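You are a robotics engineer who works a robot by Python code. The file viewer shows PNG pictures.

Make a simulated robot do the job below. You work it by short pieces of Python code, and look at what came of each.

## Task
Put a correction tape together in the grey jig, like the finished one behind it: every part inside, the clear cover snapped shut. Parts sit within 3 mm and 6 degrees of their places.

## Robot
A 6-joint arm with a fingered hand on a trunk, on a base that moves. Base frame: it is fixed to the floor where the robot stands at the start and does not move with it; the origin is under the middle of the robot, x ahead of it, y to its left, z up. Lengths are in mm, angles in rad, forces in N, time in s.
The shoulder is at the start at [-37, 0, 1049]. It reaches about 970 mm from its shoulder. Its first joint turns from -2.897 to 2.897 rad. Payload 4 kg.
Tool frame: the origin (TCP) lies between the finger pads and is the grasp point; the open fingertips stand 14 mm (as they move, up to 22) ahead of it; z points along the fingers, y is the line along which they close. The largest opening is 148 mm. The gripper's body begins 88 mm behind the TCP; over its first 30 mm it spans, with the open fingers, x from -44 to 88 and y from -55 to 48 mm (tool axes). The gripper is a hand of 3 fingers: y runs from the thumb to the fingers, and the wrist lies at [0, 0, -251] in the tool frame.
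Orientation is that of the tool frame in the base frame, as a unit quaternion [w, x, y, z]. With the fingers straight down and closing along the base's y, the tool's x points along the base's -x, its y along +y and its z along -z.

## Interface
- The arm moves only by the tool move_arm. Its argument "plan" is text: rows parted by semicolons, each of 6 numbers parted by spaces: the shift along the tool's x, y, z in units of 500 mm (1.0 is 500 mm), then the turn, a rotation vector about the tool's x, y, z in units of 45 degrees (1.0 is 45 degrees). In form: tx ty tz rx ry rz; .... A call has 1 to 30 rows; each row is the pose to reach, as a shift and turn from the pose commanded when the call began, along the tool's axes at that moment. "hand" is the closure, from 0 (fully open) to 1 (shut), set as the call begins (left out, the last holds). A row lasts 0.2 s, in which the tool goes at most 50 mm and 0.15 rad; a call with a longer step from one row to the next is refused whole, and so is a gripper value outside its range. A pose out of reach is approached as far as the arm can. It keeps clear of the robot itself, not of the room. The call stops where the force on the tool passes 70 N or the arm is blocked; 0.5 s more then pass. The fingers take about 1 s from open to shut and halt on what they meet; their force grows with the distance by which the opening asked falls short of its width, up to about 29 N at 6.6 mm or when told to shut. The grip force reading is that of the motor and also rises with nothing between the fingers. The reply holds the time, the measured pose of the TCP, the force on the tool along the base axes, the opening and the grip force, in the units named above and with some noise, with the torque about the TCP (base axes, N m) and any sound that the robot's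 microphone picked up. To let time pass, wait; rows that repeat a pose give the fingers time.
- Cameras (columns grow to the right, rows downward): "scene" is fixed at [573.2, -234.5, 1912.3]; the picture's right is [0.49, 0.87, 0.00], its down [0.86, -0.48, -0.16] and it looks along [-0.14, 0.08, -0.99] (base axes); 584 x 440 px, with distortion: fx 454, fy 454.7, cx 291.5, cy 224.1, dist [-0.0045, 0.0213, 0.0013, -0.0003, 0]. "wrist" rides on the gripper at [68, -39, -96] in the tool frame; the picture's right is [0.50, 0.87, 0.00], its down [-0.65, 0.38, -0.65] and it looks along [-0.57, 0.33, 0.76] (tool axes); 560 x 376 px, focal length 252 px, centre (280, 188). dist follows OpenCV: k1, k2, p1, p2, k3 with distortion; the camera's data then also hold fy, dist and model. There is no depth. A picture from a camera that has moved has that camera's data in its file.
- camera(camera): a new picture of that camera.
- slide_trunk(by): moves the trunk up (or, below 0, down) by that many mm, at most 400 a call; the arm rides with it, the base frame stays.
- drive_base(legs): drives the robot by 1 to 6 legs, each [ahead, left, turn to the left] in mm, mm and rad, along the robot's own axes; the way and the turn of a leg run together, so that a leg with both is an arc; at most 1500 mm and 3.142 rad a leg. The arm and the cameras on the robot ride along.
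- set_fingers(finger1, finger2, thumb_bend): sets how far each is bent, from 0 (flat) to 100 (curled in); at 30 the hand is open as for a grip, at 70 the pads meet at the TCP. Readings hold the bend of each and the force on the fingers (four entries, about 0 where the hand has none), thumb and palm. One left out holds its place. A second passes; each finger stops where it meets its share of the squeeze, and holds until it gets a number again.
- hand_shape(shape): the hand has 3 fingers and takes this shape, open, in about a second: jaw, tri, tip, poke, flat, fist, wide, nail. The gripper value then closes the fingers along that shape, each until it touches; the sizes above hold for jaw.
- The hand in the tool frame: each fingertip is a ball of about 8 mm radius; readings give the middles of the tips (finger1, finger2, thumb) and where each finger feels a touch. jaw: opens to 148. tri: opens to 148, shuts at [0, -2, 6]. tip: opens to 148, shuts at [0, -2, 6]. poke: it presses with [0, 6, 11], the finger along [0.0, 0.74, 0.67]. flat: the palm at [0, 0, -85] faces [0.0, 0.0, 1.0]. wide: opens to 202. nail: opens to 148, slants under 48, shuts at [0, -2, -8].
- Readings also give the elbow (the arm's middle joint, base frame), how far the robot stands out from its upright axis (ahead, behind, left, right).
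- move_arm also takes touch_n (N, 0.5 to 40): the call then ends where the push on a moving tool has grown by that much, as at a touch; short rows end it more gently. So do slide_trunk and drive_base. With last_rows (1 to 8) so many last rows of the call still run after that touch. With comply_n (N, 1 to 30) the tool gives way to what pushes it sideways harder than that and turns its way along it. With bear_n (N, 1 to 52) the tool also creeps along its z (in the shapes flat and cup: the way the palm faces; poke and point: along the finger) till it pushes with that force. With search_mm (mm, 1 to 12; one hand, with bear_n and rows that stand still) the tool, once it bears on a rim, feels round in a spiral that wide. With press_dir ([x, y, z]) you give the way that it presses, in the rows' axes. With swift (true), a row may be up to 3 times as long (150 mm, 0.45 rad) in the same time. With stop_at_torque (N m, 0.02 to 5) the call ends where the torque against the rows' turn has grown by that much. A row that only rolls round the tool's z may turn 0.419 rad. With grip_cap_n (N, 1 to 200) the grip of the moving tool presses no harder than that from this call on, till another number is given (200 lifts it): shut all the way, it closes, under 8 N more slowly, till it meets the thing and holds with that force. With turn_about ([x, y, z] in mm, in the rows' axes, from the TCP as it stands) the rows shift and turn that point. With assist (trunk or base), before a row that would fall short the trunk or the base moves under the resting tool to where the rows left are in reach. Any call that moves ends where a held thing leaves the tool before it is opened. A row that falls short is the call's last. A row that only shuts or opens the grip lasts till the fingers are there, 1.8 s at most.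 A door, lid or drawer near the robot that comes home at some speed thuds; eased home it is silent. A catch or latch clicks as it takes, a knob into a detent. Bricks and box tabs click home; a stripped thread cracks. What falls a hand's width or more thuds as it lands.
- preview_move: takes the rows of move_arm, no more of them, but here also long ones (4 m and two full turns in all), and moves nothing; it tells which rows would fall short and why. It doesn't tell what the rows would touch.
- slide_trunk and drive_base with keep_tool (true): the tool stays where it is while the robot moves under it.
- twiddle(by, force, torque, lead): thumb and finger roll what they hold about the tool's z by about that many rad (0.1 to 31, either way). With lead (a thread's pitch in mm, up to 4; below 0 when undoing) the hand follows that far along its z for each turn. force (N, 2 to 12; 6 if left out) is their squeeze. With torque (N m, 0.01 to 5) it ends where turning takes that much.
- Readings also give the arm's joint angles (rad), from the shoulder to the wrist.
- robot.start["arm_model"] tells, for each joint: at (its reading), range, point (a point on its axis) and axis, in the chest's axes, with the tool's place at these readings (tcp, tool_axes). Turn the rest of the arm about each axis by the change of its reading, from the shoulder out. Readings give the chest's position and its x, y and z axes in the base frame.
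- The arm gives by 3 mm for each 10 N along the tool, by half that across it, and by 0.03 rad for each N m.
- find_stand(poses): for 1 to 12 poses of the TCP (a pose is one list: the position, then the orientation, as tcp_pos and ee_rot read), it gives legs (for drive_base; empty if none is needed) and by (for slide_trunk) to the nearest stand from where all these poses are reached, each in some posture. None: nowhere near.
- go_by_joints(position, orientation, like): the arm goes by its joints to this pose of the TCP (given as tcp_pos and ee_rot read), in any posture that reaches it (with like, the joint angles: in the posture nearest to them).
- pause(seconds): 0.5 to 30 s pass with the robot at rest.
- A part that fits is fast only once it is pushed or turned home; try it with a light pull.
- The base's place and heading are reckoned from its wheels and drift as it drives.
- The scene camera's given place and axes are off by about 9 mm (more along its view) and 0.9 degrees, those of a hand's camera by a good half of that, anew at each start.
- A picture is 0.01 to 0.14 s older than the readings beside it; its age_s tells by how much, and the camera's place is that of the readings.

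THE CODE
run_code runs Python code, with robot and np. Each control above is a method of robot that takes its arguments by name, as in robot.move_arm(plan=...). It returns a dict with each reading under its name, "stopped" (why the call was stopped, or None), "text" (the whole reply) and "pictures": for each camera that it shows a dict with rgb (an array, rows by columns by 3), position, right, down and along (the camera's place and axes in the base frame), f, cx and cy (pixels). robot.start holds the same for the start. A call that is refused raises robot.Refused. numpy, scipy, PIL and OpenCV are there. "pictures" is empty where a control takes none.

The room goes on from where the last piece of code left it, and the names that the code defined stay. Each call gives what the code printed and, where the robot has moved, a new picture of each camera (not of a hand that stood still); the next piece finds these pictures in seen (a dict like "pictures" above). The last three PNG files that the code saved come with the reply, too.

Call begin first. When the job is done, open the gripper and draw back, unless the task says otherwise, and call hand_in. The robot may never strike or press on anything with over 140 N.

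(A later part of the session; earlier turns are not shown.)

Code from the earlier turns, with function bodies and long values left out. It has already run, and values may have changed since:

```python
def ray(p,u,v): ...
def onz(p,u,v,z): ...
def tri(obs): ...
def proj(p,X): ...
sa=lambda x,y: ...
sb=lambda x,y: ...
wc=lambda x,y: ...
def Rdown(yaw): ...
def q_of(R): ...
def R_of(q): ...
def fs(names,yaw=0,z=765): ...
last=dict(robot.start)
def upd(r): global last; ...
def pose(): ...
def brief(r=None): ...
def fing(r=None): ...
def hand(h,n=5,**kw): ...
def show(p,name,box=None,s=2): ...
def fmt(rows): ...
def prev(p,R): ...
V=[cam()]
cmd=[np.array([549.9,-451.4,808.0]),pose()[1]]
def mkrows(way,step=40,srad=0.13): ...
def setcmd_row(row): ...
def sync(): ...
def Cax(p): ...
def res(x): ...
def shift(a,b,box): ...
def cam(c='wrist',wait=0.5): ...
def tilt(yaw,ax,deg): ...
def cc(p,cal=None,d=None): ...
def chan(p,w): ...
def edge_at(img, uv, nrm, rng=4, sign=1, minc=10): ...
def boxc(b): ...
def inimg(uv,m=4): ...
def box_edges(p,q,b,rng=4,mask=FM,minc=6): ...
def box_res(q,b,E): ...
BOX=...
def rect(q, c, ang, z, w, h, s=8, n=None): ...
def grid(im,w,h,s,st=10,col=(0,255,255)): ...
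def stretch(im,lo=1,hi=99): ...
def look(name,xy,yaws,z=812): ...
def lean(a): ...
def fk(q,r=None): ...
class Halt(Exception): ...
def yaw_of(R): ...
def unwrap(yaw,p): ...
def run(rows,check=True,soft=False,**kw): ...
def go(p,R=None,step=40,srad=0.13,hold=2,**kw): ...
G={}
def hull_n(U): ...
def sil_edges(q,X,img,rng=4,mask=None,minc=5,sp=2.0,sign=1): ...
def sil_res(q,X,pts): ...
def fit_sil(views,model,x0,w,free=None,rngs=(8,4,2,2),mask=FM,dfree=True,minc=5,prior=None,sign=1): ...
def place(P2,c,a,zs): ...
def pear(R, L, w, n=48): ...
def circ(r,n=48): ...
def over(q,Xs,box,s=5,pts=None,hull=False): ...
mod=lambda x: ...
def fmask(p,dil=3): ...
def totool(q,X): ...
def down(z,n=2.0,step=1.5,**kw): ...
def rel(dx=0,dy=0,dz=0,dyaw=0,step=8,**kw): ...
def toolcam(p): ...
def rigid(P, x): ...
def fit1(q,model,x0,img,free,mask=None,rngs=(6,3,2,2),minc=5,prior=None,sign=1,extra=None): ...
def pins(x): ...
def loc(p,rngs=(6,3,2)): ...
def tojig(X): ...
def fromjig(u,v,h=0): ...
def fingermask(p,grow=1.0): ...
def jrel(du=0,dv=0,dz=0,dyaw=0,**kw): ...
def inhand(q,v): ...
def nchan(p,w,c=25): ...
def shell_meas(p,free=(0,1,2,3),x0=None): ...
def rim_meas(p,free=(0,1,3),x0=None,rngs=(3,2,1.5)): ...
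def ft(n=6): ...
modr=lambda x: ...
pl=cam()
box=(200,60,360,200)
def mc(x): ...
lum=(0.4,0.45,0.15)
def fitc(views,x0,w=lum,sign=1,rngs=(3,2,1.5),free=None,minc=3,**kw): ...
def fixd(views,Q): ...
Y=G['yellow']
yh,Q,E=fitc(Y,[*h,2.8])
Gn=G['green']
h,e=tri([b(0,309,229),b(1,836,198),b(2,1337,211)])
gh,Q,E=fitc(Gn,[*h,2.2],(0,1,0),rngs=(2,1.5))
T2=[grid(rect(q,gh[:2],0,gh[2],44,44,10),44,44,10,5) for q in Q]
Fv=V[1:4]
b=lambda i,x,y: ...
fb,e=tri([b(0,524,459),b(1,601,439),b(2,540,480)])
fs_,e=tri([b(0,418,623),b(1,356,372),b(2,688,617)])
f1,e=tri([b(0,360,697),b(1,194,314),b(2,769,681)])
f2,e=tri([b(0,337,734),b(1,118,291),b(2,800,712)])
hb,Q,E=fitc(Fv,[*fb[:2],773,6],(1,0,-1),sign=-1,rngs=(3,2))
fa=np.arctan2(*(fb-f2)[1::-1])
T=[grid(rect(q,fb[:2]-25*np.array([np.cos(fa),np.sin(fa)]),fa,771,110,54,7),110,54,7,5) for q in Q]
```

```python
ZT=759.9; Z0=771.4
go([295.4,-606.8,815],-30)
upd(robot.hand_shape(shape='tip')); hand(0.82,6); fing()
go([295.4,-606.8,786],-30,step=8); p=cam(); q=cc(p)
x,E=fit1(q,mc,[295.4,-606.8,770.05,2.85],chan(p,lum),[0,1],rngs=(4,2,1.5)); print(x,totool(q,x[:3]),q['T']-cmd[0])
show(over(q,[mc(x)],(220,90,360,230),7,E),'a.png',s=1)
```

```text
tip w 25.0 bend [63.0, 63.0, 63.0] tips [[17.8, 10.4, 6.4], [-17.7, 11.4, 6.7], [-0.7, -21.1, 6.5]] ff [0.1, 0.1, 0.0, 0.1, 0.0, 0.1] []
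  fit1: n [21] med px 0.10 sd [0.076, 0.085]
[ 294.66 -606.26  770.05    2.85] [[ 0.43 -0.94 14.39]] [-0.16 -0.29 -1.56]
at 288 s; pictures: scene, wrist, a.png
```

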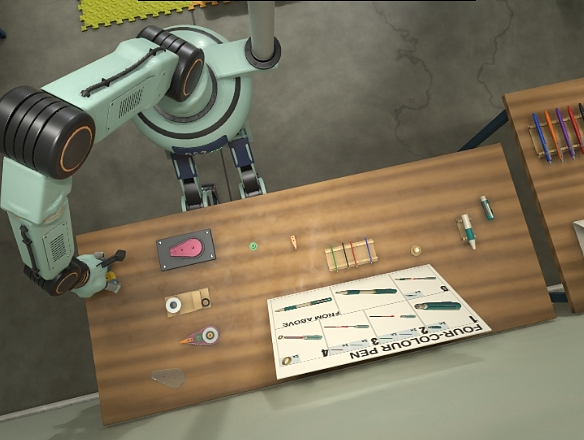

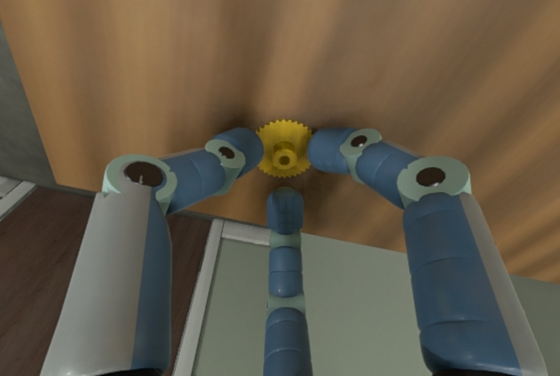

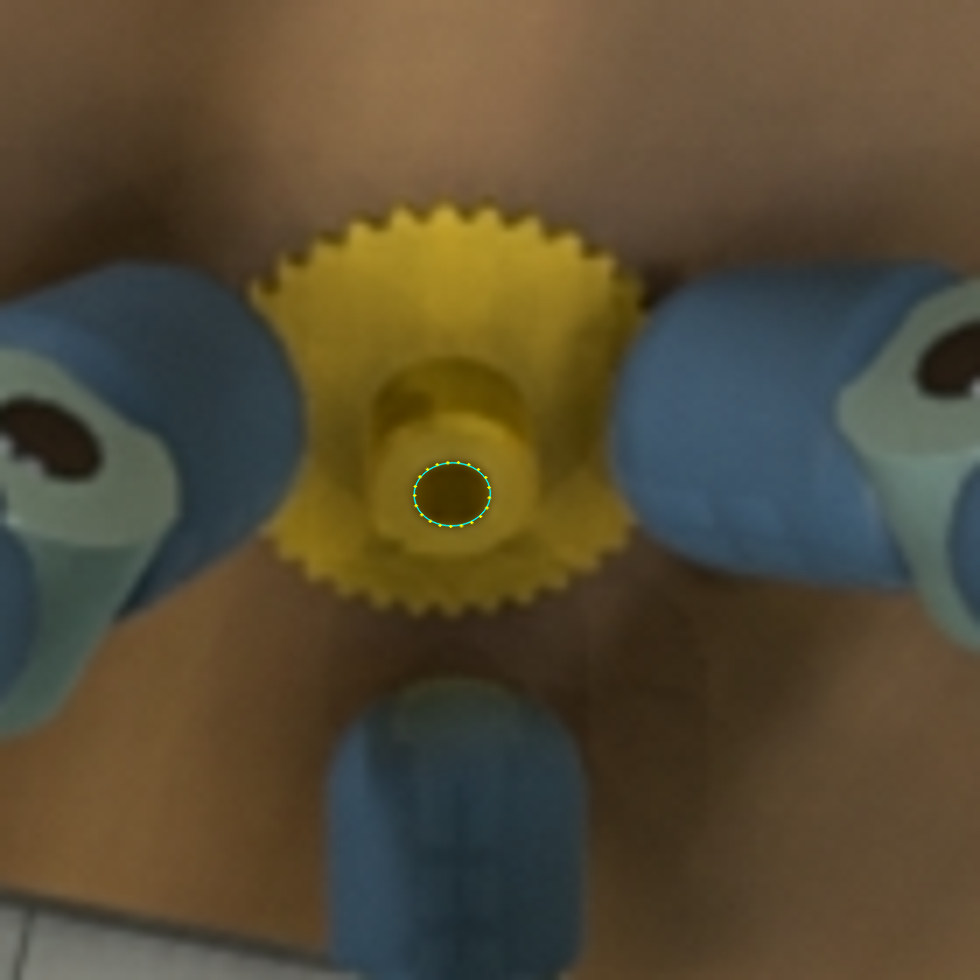

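```python
hand(0.865,5); fing()
rel(-0.3,0.3,-3)
r=down(772,2.0,0.6); fing(); p0_=cam(); print(cc(p0_)['T'],last['mean force'])
rel(dz=0.8); r=hand(1.0,8,grip_cap_n=6); fing(); print(r['mean force']); p1=cam()
rel(dz=12,step=3); fing(); p=cam()
show(np.hstack([a['rgb'][100:230,220:350] for a in(p0_,p1,p)]),'a.png',s=4)
```

```text
tip w 20.2 bend [65.0, 65.0, 65.0] tips [[16.1, 9.3, 5.6], [-15.4, 9.4, 5.8], [0.0, -18.1, 5.6]] ff [0.0, 0.0, 0.0, 0.0, 0.0, 0.0] []
down: [294.7, -605.7, 777.4] [-0.2, -0.1, 2.0] stopped in row 11: the force on the tool changed by as much as was asked; the commanded pose now lies on the row's line, as far along as the tool got
tip w 20.1 bend [65.0, 65.0, 65.0] tips [[15.1, 8.4, 5.6], [-16.1, 9.3, 5.5], [0.0, -18.1, 5.6]] ff [1.5, 0.2, 0.0, 0.0, 0.0, 0.0] [('touch', [[13.7, 7.4, 14.6], None, None])]
[ 295.42 -606.19  777.59] [-0.21, -0.35, 1.75]
tip w 9.1 bend [68.0, 69.0, 68.0] tips [[9.7, 4.7, 4.3], [-10.0, 5.4, 4.5], [0.3, -12.0, 5.9]] ff [4.8, 3.8, 0.0, 0.0, 4.4, 0.0] [('touch', [[6.4, 2.9, 8.3], [-5.9, 1.7, 7.7], [0.0, -6.3, 8.5]])]
[0.11, 0.18, 1.99]
Traceback (most recent call last):
  File "code46", line 6, in <module>
    rel(dz=12,step=3); fing(); p=cam()
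    ~~~^^^^^^^^^^^^^^
  File "code31", line 10, in rel
    return go(cmd[0]+[dx,dy,dz],Rot.from_rotvec([0,0,np.radians(dyaw)]).as_matrix()@cmd[1],step=step,**kw)
  File "code26", line 36, in go
    r=run((rows+[rows[-1]]*hold)[:30],**kw)
  File "code26", line 18, in run
    raise Halt(r['text'])
Halt: time_s: 297.7
tcp_pos: [296.3, -606.1, 786.2]
ee_rot: [0.0, 0.866, 0.501, 0.001]
ft_force: [-0.8, 0.2, -0.2]
torque: [0.01, -0.01, 0.0]
gripper_width: 0.0
gripper_force: 5.7
shape: tip
bend: [69.0, 69.0, 70.0]
finger forces: [0.0, 0.1, 0.1, 0.0, 0.0, 0.0]
fingertips: [[7.0, 3.2, 7.2], [-7.1, 3.2, 7.1], [-0.6, -7.5, 6.3]]
joint angles: [0.682, 0.534, 0.0, 1.953, 0.225, 0.525, -0.642]
elbow: [209.2, -419.8, 1315.5]
joints allow a turn about the tool's z of: [3.665, -2.269]
trunk travel left (down, up): [-201.0, 116.0]
robot x, y, heading: [67.0, -231.1, -0.292]
stands out: [386.0, 309.0, 356.0, 353.0]
chest position: [2.7, -211.8, 1054.8]
chest axes: [[0.9419, -0.2845, -0.1786], [0.2892, 0.9573, 0.0], [0.171, -0.0517, 0.9839]]
stops so far: 1, the hardest at 78 N
stopped in row 5: the held thing left the tool; the commanded pose is now the measured one
at 298 s; pictures: scene, wrist
```

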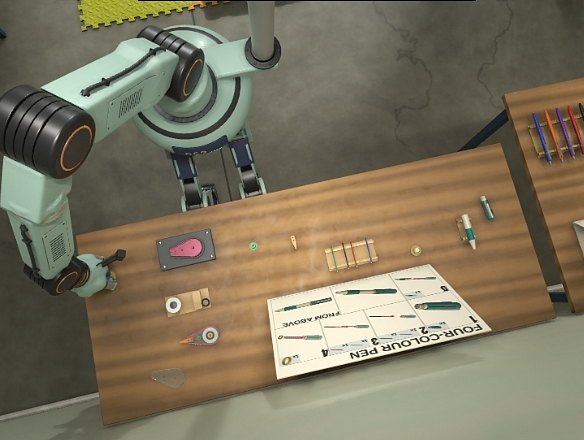

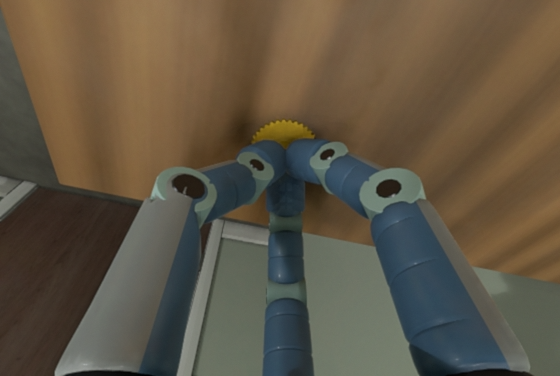

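```python
cmd[1]=Rdown(-30)
go([295.2,-606.5,800],-30,step=5)
upd(robot.hand_shape(shape='nail')); hand(0.82,6); fing()
go([295.2,-606.5,780],-30,step=5); p=cam(); q=cc(p)
x,E=fit1(q,mc,[295.4,-606.8,770.05,2.85],chan(p,lum),[0,1],rngs=(5,2,1.5)); print(x,totool(q,x[:3]),q['T']-cmd[0])
show(over(q,[mc(x)],(200,90,380,240),7,E),'a.png',s=1)
```

```text
nail w 27.0 bend [68.0, 68.0, 56.0] tips [[18.7, 11.0, -8.0], [-19.1, 9.7, -7.9], [-0.4, -22.1, -8.0]] ff [0.0, 0.1, 0.1, 0.1, 0.0, 0.1] []
  fit1: n [21] med px 0.15 sd [0.075, 0.093]
[ 294.76 -606.45  770.05    2.85] [[-0.74  0.77 10.17]] [-0.72  1.09  0.22]
at 305 s; pictures: scene, wrist, a.png
```

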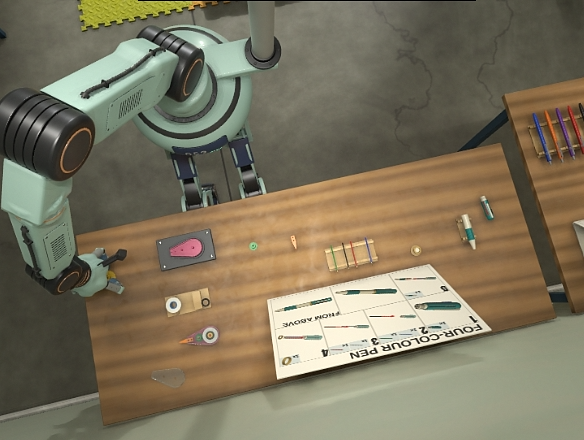

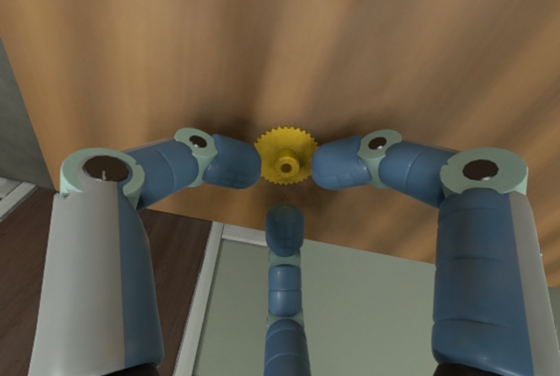

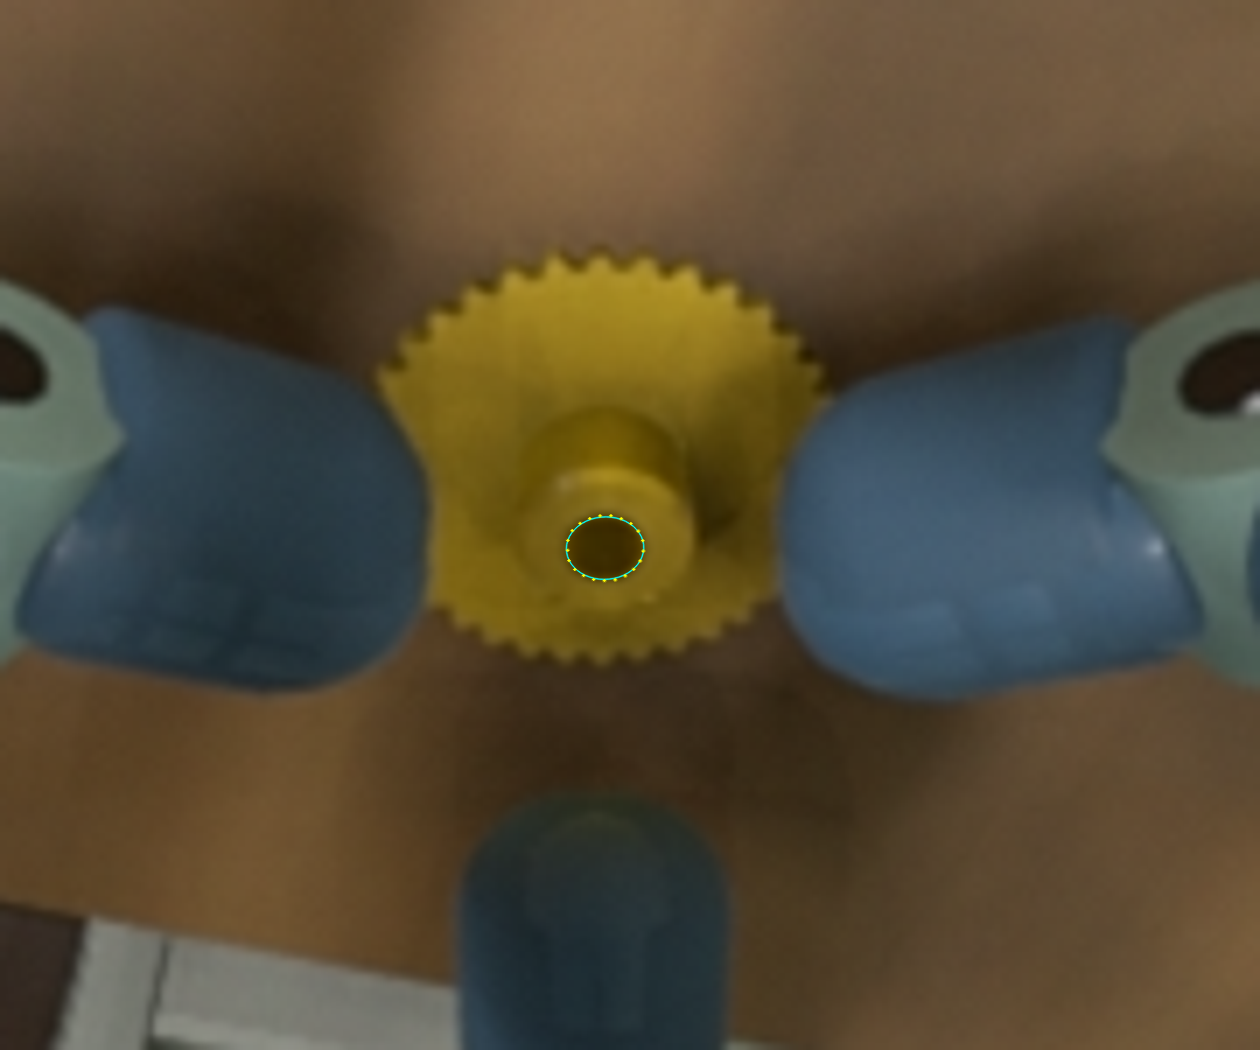

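```python
rel(0.3,-0.8,-10,step=4)
r=down(757,2.0,0.6); fing(); p0_=cam(); print(cc(p0_)['T'],last['mean force'])
show(p0_,'a.png',(200,110,380,260),6)
```

```text
down: [295.5, -607.2, 761.5] [-0.2, -0.3, 0.4] stopped in row 17: the force on the tool changed by as much as was asked; the commanded pose now lies on the row's line, as far along as the tool got
nail w 27.1 bend [68.0, 68.0, 56.0] tips [[17.4, 11.0, -8.5], [-19.1, 9.7, -7.9], [0.3, -21.0, -7.5]] ff [0.0, 0.0, 0.0, 0.1, 0.7, 0.0] [('touch', [None, None, [-0.7, -16.4, 0.0]])]
[ 294.67 -607.02  761.48] [-0.26, -0.3, 0.43]
at 311 s; pictures: scene, wrist, a.png
```

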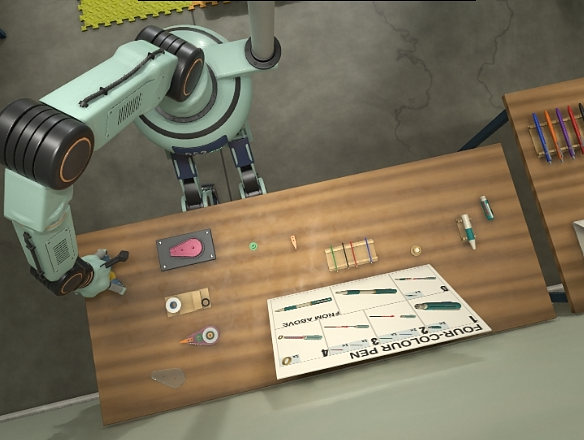

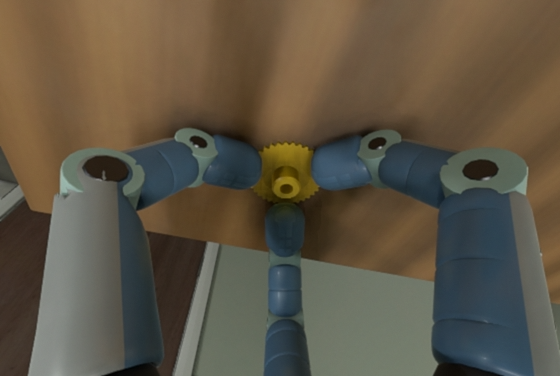

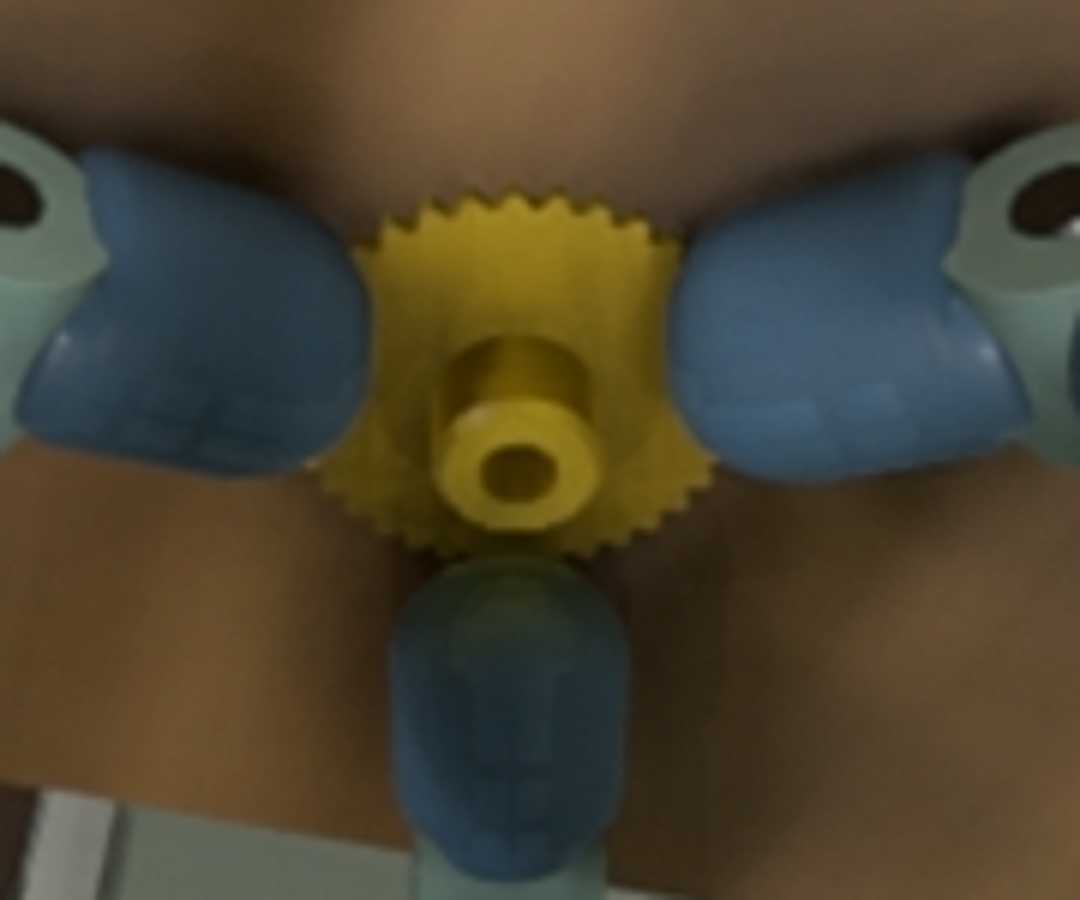

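```python
r=hand(1.0,8,grip_cap_n=6); fing(); print(r['mean force'],r['tcp_pos']); p1=cam()
try: rel(dz=10,step=2.5)
except Halt as e: print(str(e)[-200:])
fing(); p=cam()
show(np.hstack([a['rgb'][120:250,220:350] for a in(p1,p)]),'a.png',s=6)
```

```text
nail w 10.4 bend [73.0, 73.0, 61.0] tips [[11.0, 7.1, -9.7], [-10.9, 5.9, -9.4], [0.0, -12.5, -9.2]] ff [3.4, 3.2, 0.1, 0.0, 3.0, 0.1] [('touch', [[6.2, 3.9, -8.2], [-4.3, 3.1, -8.0], [-0.3, -5.5, -8.3]])]
[-0.06, 0.08, 0.64] [295.5, -607.2, 761.3]
nail w 10.3 bend [73.0, 73.0, 61.0] tips [[11.0, 7.1, -9.7], [-10.9, 5.9, -9.4], [0.0, -12.5, -9.2]] ff [3.3, 3.0, 0.1, 0.0, 3.1, 0.0] [('touch', [[6.0, 3.8, -8.4], [-6.0, 2.7, -6.9], [-0.4, -6.5, -7.6]])]
at 315 s; pictures: scene, wrist, a.png
```

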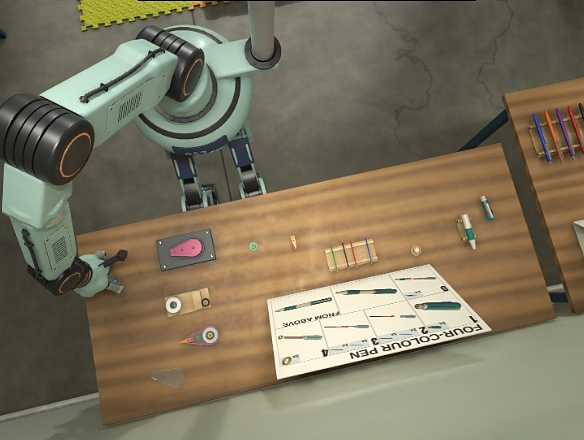

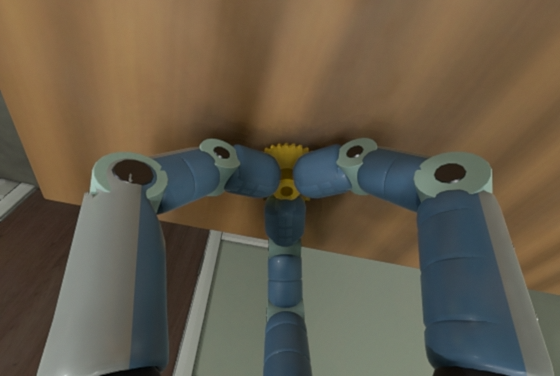

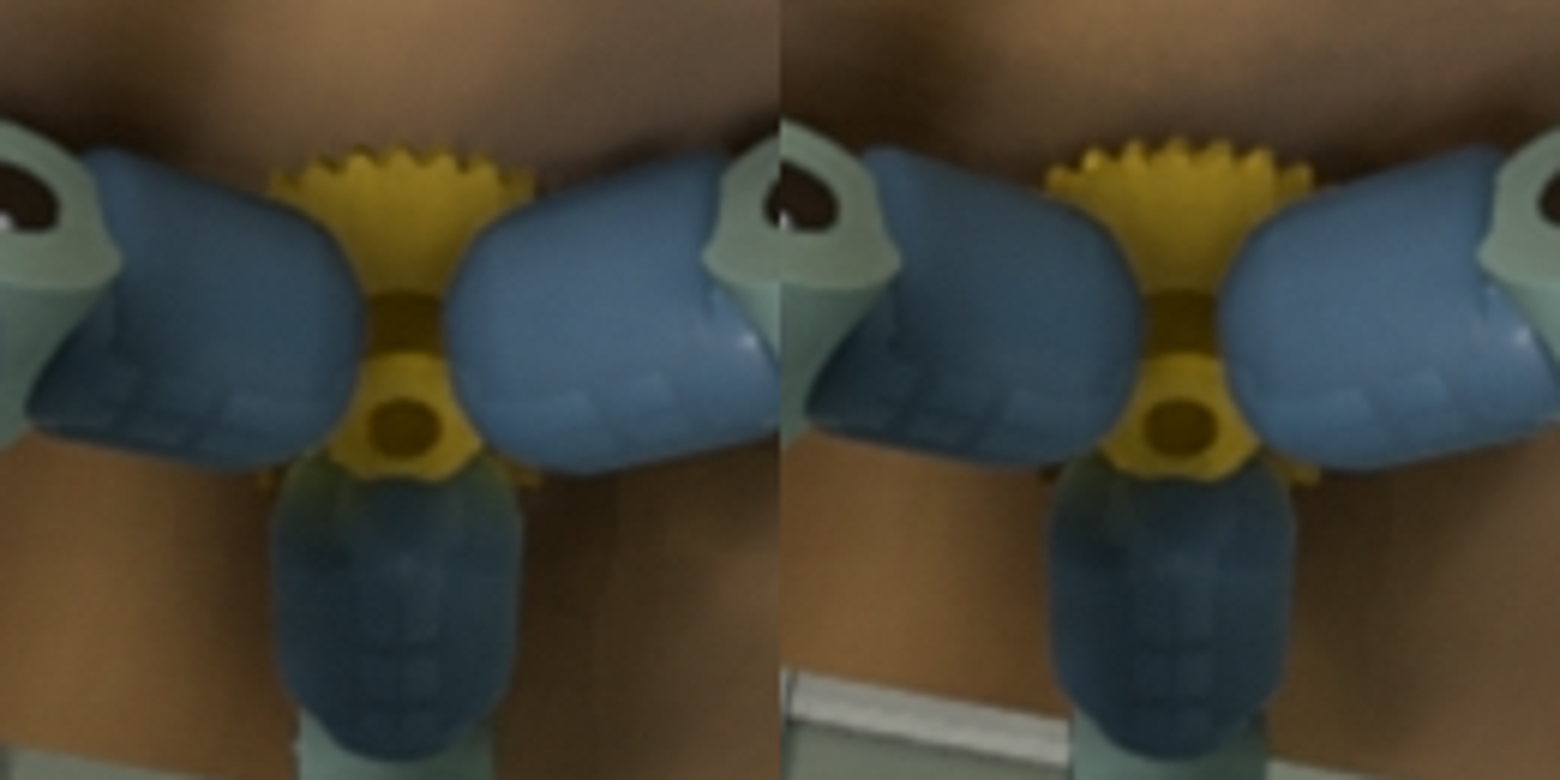

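```python
def hole_tool(p,zt,r,w=lum,x0=(0,0)):
    q=toolcam(p); x,E=fit1(q,mc,[x0[0],-x0[1],-zt,r],chan(p,w),[0,1],rngs=(4,2,1.5),minc=2)
    return np.array([x[0],-x[1],zt]),over(q,[mc(x)],(240,150,330,220),6,E)
HT,_=hole_tool(p1,-8.65,2.85); print(HT); HT,_=hole_tool(p,-8.65,2.85); print(HT)
rel(dz=25,step=6)
PB=fromjig(-0.2,0.07)
go([PB[0],PB[1],800],13,step=12,srad=0.08)
go([PB[0],PB[1],790],13,step=4); p=cam(); q=loc(p); HT,im=hole_tool(p,-8.65,2.85); print(HT,inhand(q,HT),inhand(q,HT+[0,0,10.15])); fing()
show(im,'a.png',s=1)
```

```text
fit1: n [23] med px 0.26 sd [0.109, 0.096]
[-0.15  0.4  -8.65]
  fit1: n [23] med px 0.21 sd [0.092, 0.087]
[-0.28  0.14 -8.65]
  loc d [-0.23 -0.24 -0.59] [ 0.  0. -0.] n [8, 66, 36, 26] med 0.05 sd [0.09 0.1  0.13]
  fit1: n [16] med px 0.06 sd [0.086, 0.079]
[-0.05  0.19 -8.65] [-0.56  1.56 28.01] [-0.57  1.51 17.86]
nail w 9.2 bend [73.0, 73.0, 61.0] tips [[11.0, 5.5, -7.9], [-11.6, 5.7, -9.1], [0.0, -12.6, -8.6]] ff [4.7, 3.9, 0.0, 0.0, 4.6, 0.0] [('touch', [[6.1, 2.5, -8.2], [-4.9, 2.9, -8.2], [-0.6, -6.3, -8.0]])]
at 323 s; pictures: scene, wrist, a.png
```

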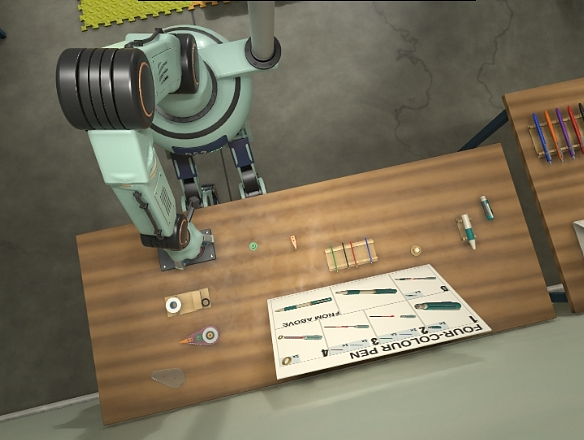

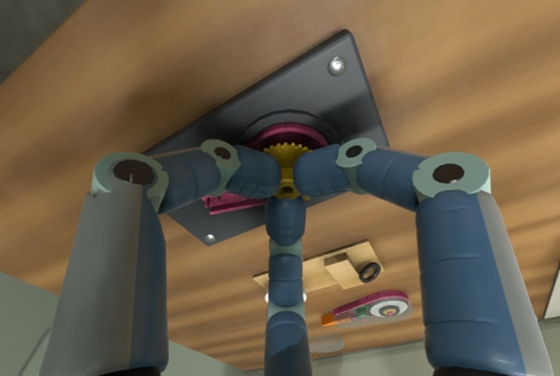

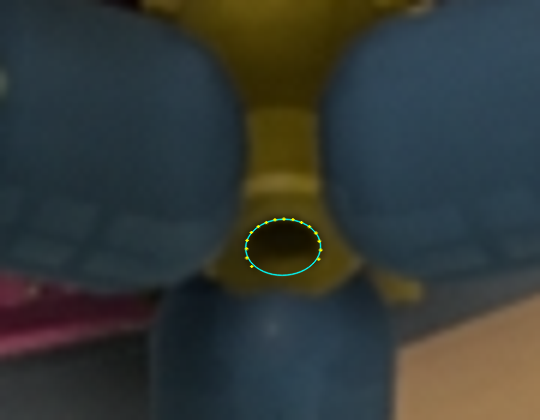

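```python
def servo(v,tgt,tol=0.2,n=6,gain=0.85):
    for i in range(n):
        p=cam(); q=loc(p); a=inhand(q,v); e=np.array(tgt)-a[:2]; print('   at',a)
        if np.linalg.norm(e)<tol or i==n-1: return p,q,a
        jrel(*(e*gain))
HB=np.array([-0.1,0.2,1.5])
jrel(0.3,-1.3,-2)
p,q,a=servo(HB,(-0.2,0.07))
r=down(779,2.5,0.5); p=cam(); q=loc(p); print(inhand(q,HB),last['mean force']); fing()
show(p,'a.png',(200,100,380,240),6)
```

```text
loc d [ 0.13  0.09 -0.82] [ 0.01 -0.01  0.02] n [7, 66, 37, 27] med 0.04 sd [0.09 0.1  0.13]
   at [-0.34 -0.28 15.2 ]
  loc d [ 0.65 -0.02 -0.38] [ 0.01 -0.01  0.13] n [7, 66, 36, 30] med 0.05 sd [0.09 0.1  0.13]
   at [-0.13  0.61 15.22]
  loc d [-0.31 -0.37 -0.5 ] [ 0.01 -0.    0.  ] n [7, 67, 37, 28] med 0.05 sd [0.09 0.1  0.13]
   at [-0.33 -0.36 15.2 ]
  loc d [ 0.71 -0.72 -0.13] [-0.01 -0.01  0.03] n [7, 66, 36, 29] med 0.06 sd [0.09 0.1  0.13]
   at [-0.13  0.58 15.24]
  loc d [ 0.03 -0.6   0.14] [ 0.01 -0.02  0.02] n [7, 64, 36, 27] med 0.06 sd [0.12 0.11 0.15]
   at [ 0.77  0.24 15.26]
  loc d [-0.69 -0.08  0.3 ] [-0.01  0.    0.01] n [7, 68, 37, 26] med 0.05 sd [0.09 0.1  0.13]
   at [-0.43 -0.48 15.27]
down: [336.2, -385.4, 779.0] [-0.6, 0.2, 0.4] None
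  loc d [-0.14 -0.39 -0.78] [-0.02  0.    0.06] n [6, 67, 36, 36] med 0.06 sd [0.08 0.11 0.13]
[-1.28 -0.47  6.62] [-0.18, -0.23, 0.12]
nail w 9.7 bend [73.0, 73.0, 61.0] tips [[11.3, 6.5, -8.7], [-9.9, 5.8, -9.7], [0.0, -12.6, -8.6]] ff [4.3, 4.0, 0.0, 0.0, 4.2, 0.0] [('touch', [[6.4, 3.4, -8.4], [-5.4, 2.8, -9.3], [0.0, -6.4, -8.6]])]
at 334 s; pictures: scene, wrist, a.png
```

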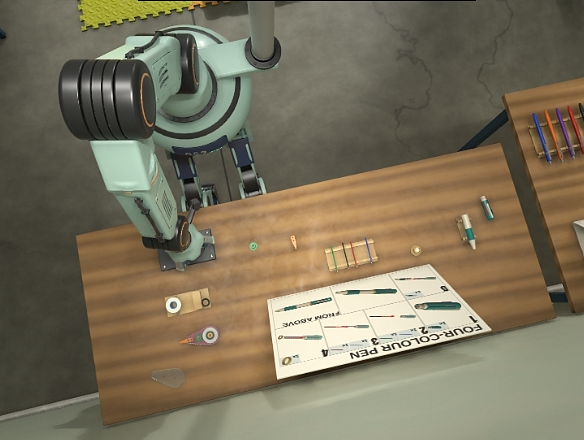

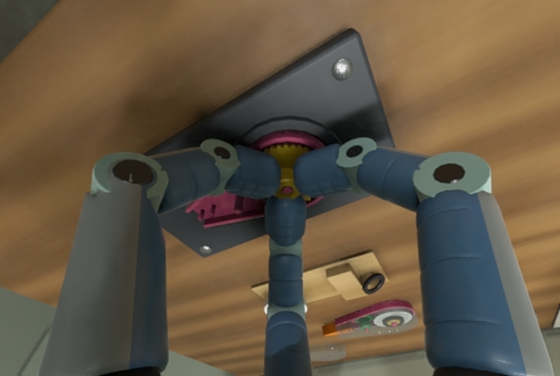

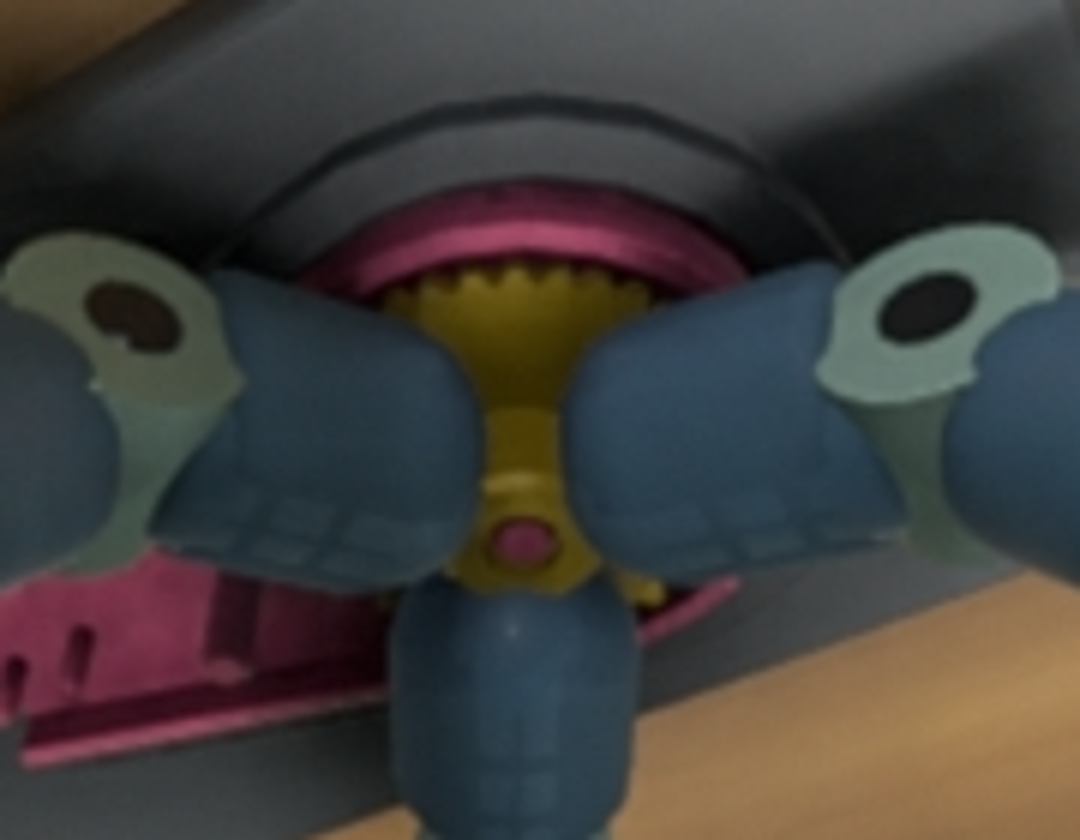

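```python
jrel(0.5,0.2,0)
r=down(772,2.0,0.5); fing(); p=cam(); q=loc(p); print(inhand(q,HB),last['mean force'])
rel(dz=0.5)
hand(0.85,6); fing(); p1=cam()
rel(dz=20,step=4); hand(0.3,5); rel(dz=15); p2=cam(); loc(p2)
show(np.hstack([p['rgb'][100:240,200:380],p1['rgb'][100:240,200:380]]),'a.png',s=4); show(p2,'b.png',(180,70,380,220),6)
```

```text
down: [335.7, -383.6, 775.8] [-0.8, -1.1, 0.8] stopped in row 6: the force on the tool changed by as much as was asked; the commanded pose now lies on the row's line, as far along as the tool got
nail w 9.3 bend [73.0, 73.0, 61.0] tips [[10.3, 5.6, -9.0], [-10.8, 5.6, -7.6], [0.0, -12.6, -8.6]] ff [5.8, 4.4, 0.0, 0.1, 4.3, 0.1] [('touch', [[7.8, 4.1, -8.7], [-5.9, 4.2, -7.8], [-0.1, -6.2, -9.2]])]
  loc d [0.31 0.14 0.21] [-0.03  0.01 -0.02] n [6, 60, 34, 39] med 0.06 sd [0.08 0.11 0.14]
[0.45 0.04 4.55] [-0.17, -0.05, 0.77]
nail w 21.1 bend [71.0, 71.0, 58.0] tips [[14.9, 8.4, -9.0], [-14.7, 8.4, -9.7], [0.4, -17.4, -8.8]] ff [1.9, 2.1, 0.1, 0.1, 3.4, 0.0] [('touch', [[18.6, 10.2, -2.5], [-15.7, 14.3, -1.9], [3.1, -21.0, -1.5]])]
  loc d [1.89 0.06 0.11] [-0.11 -0.   -0.01] n [27, 51, 44, 60] med 0.05 sd [0.11 0.2  0.16]
at 346 s; pictures: scene, wrist, a.png, b.png
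```

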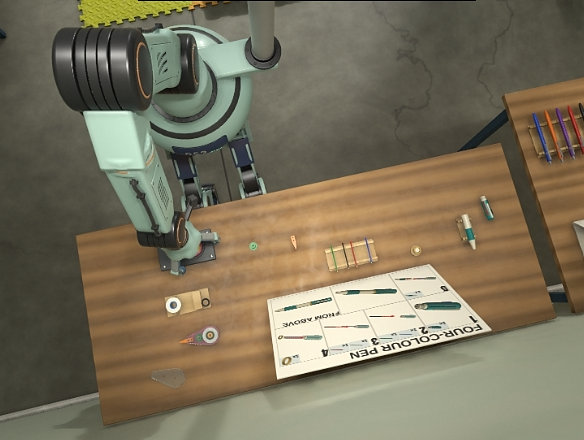

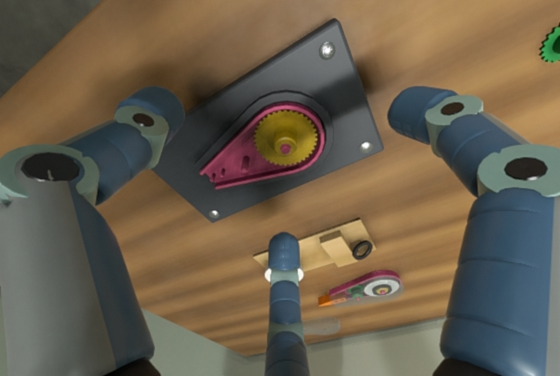

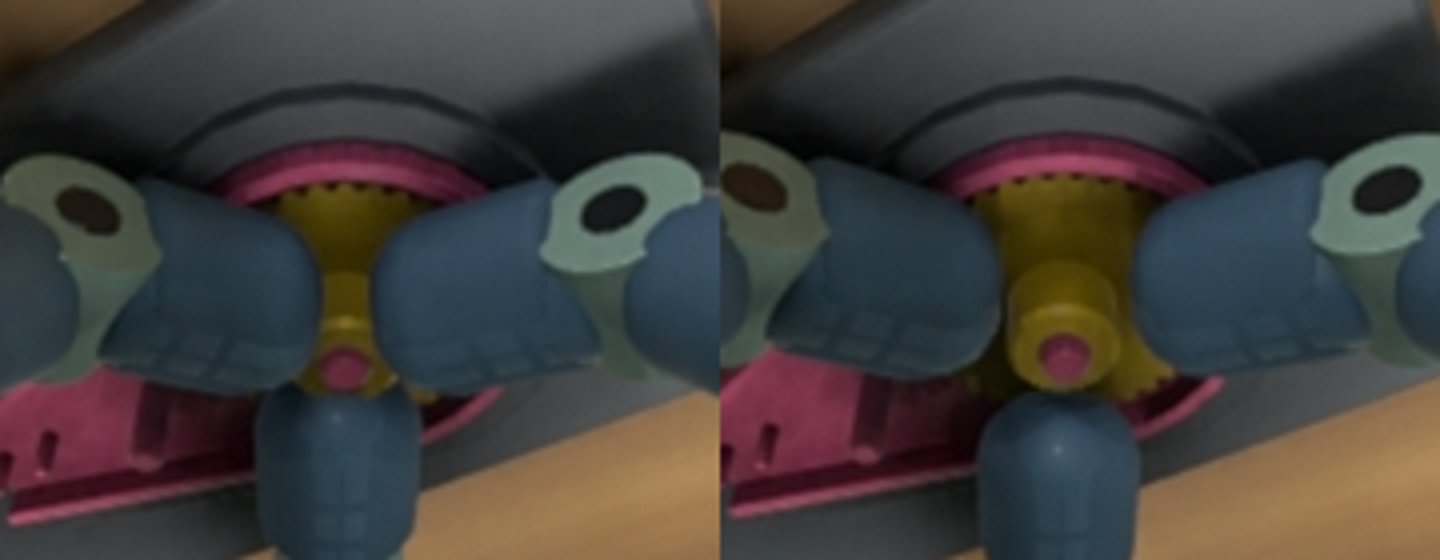

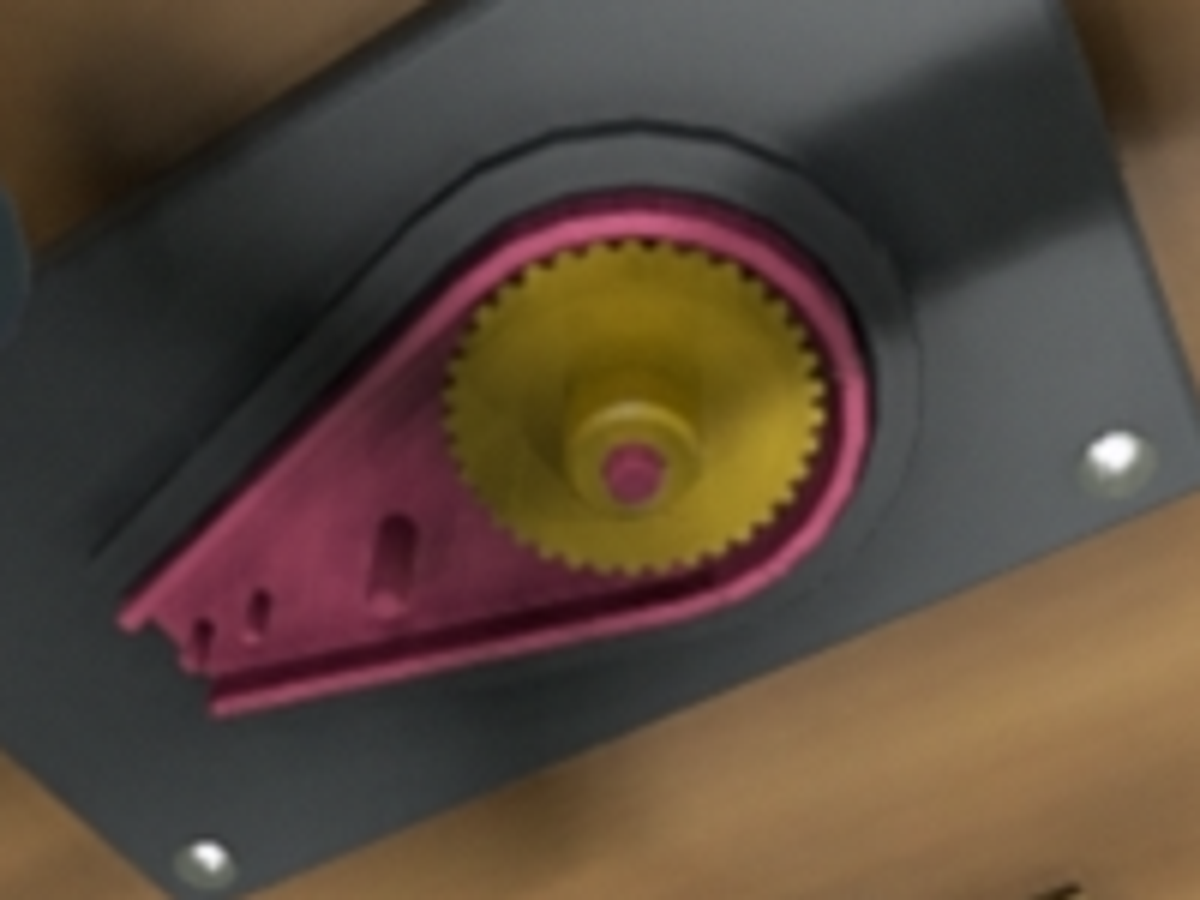

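```python
def survey(name,yaws=(-107,-20,70),z=812,c=None):
    upd(robot.hand_shape(shape='jaw')); hand(0,4); G[name]=[]
    c=fromjig(-20,0) if c is None else c
    for y in yaws:
        go([c[0],c[1],z],y); p=cam(); loc(p); G[name].append(p)
    return [cc(p) for p in G[name]]
Q=survey('s1',(13,103,-77,-160))
S1=G['s1']
x,_,E=fitc(S1,[*PB[:2],783,6.3],lum,sign=0,rngs=(2,1.5,1)); print('hub',tojig(x[:3]))
x,_,E=fitc(S1,[*PB[:2],774.5,18.3],(0,-1,1),rngs=(3,2,1.5)); print('disc',tojig(x[:3]))
for z,fn in((785.5,'a.png'),(779,'b.png')):
    T=[grid(rect(q,fromjig(-28,0)[:2],BOX[2],z,70,30,11),70,30,11,5) for q in Q]
    show(np.vstack([np.hstack(T[:2]),np.hstack(T[2:])]),fn,s=1)
Tp=G['tip']; Qt=[cc(p) for p in Tp]
b=lambda i,x,y:(Qt[i],190+(x-540*i)/3-.5,50+y/3-.5)
h1,e=tri([b(0,245,238),b(1,826,215),b(2,1393,247)]); print(h1,e)
h2,e=tri([b(0,284,229),b(1,835,249),b(2,1356,258)]); print(h2,e)
th1,Qt,E=fitc(Tp,[*h1,1.6],(1,1,0),rngs=(2,1.5)); fixd(Tp,Qt)
th2,Qt,E=fitc(Tp,[*h2,1.6],(1,1,0),rngs=(2,1.5)); ta=np.arctan2(*(th1-th2)[1::-1]); print(np.degrees(ta),np.linalg.norm((th1-th2)[:2]))
T=[grid(rect(q,th2[:2],ta,th1[2],60,24,14),60,24,14,5) for q in Qt]
show(np.vstack(T),'c.png',s=1)
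```

```text
loc d [ 0.57  0.49 -0.44] [-0.12  0.01  0.01] n [34, 76, 43, 64] med 0.05 sd [0.11 0.24 0.14]
  loc d [ 0.55  0.7  -0.14] [ 0.09 -0.    0.01] n [29, 64, 32, 68] med 0.04 sd [0.11 0.14 0.1 ]
  loc d [0.66 0.65 0.25] [-0.04  0.   -0.08] n [28, 63, 33, 69] med 0.05 sd [0.11 0.15 0.1 ]
  loc d [-0.67 -1.25  0.28] [ 0.01 -0.02 -0.  ] n [36, 33, 45, 64] med 0.05 sd [0.14 0.13 0.08]
  fit: n [32, 19, 36, 22] med px 0.20
   circle [ 335.26 -384.04  783.33    6.41]
hub [ 0.3   0.46 13.23]
  fit: n [98, 83, 105, 88] med px 0.23
   circle [ 335.31 -384.09  775.11   18.4 ]
disc [0.26 0.4  5.01]
[ 438.2  -154.16  768.52] [0.5, 0.6, 0.5]
[ 446.05 -156.1   768.85] [0.6, 0.7, 0.6]
  fit: n [7, 7, 7] med px 0.11
   circle [ 438.1  -153.75  768.4     1.38]
  fit: n [8, 8, 8] med px 0.10
   circle [ 446.02 -155.86  768.57    1.51]
165.0543502655096 8.19944002527582
at 362 s; pictures: scene, wrist, a.png, b.png, c.png
```

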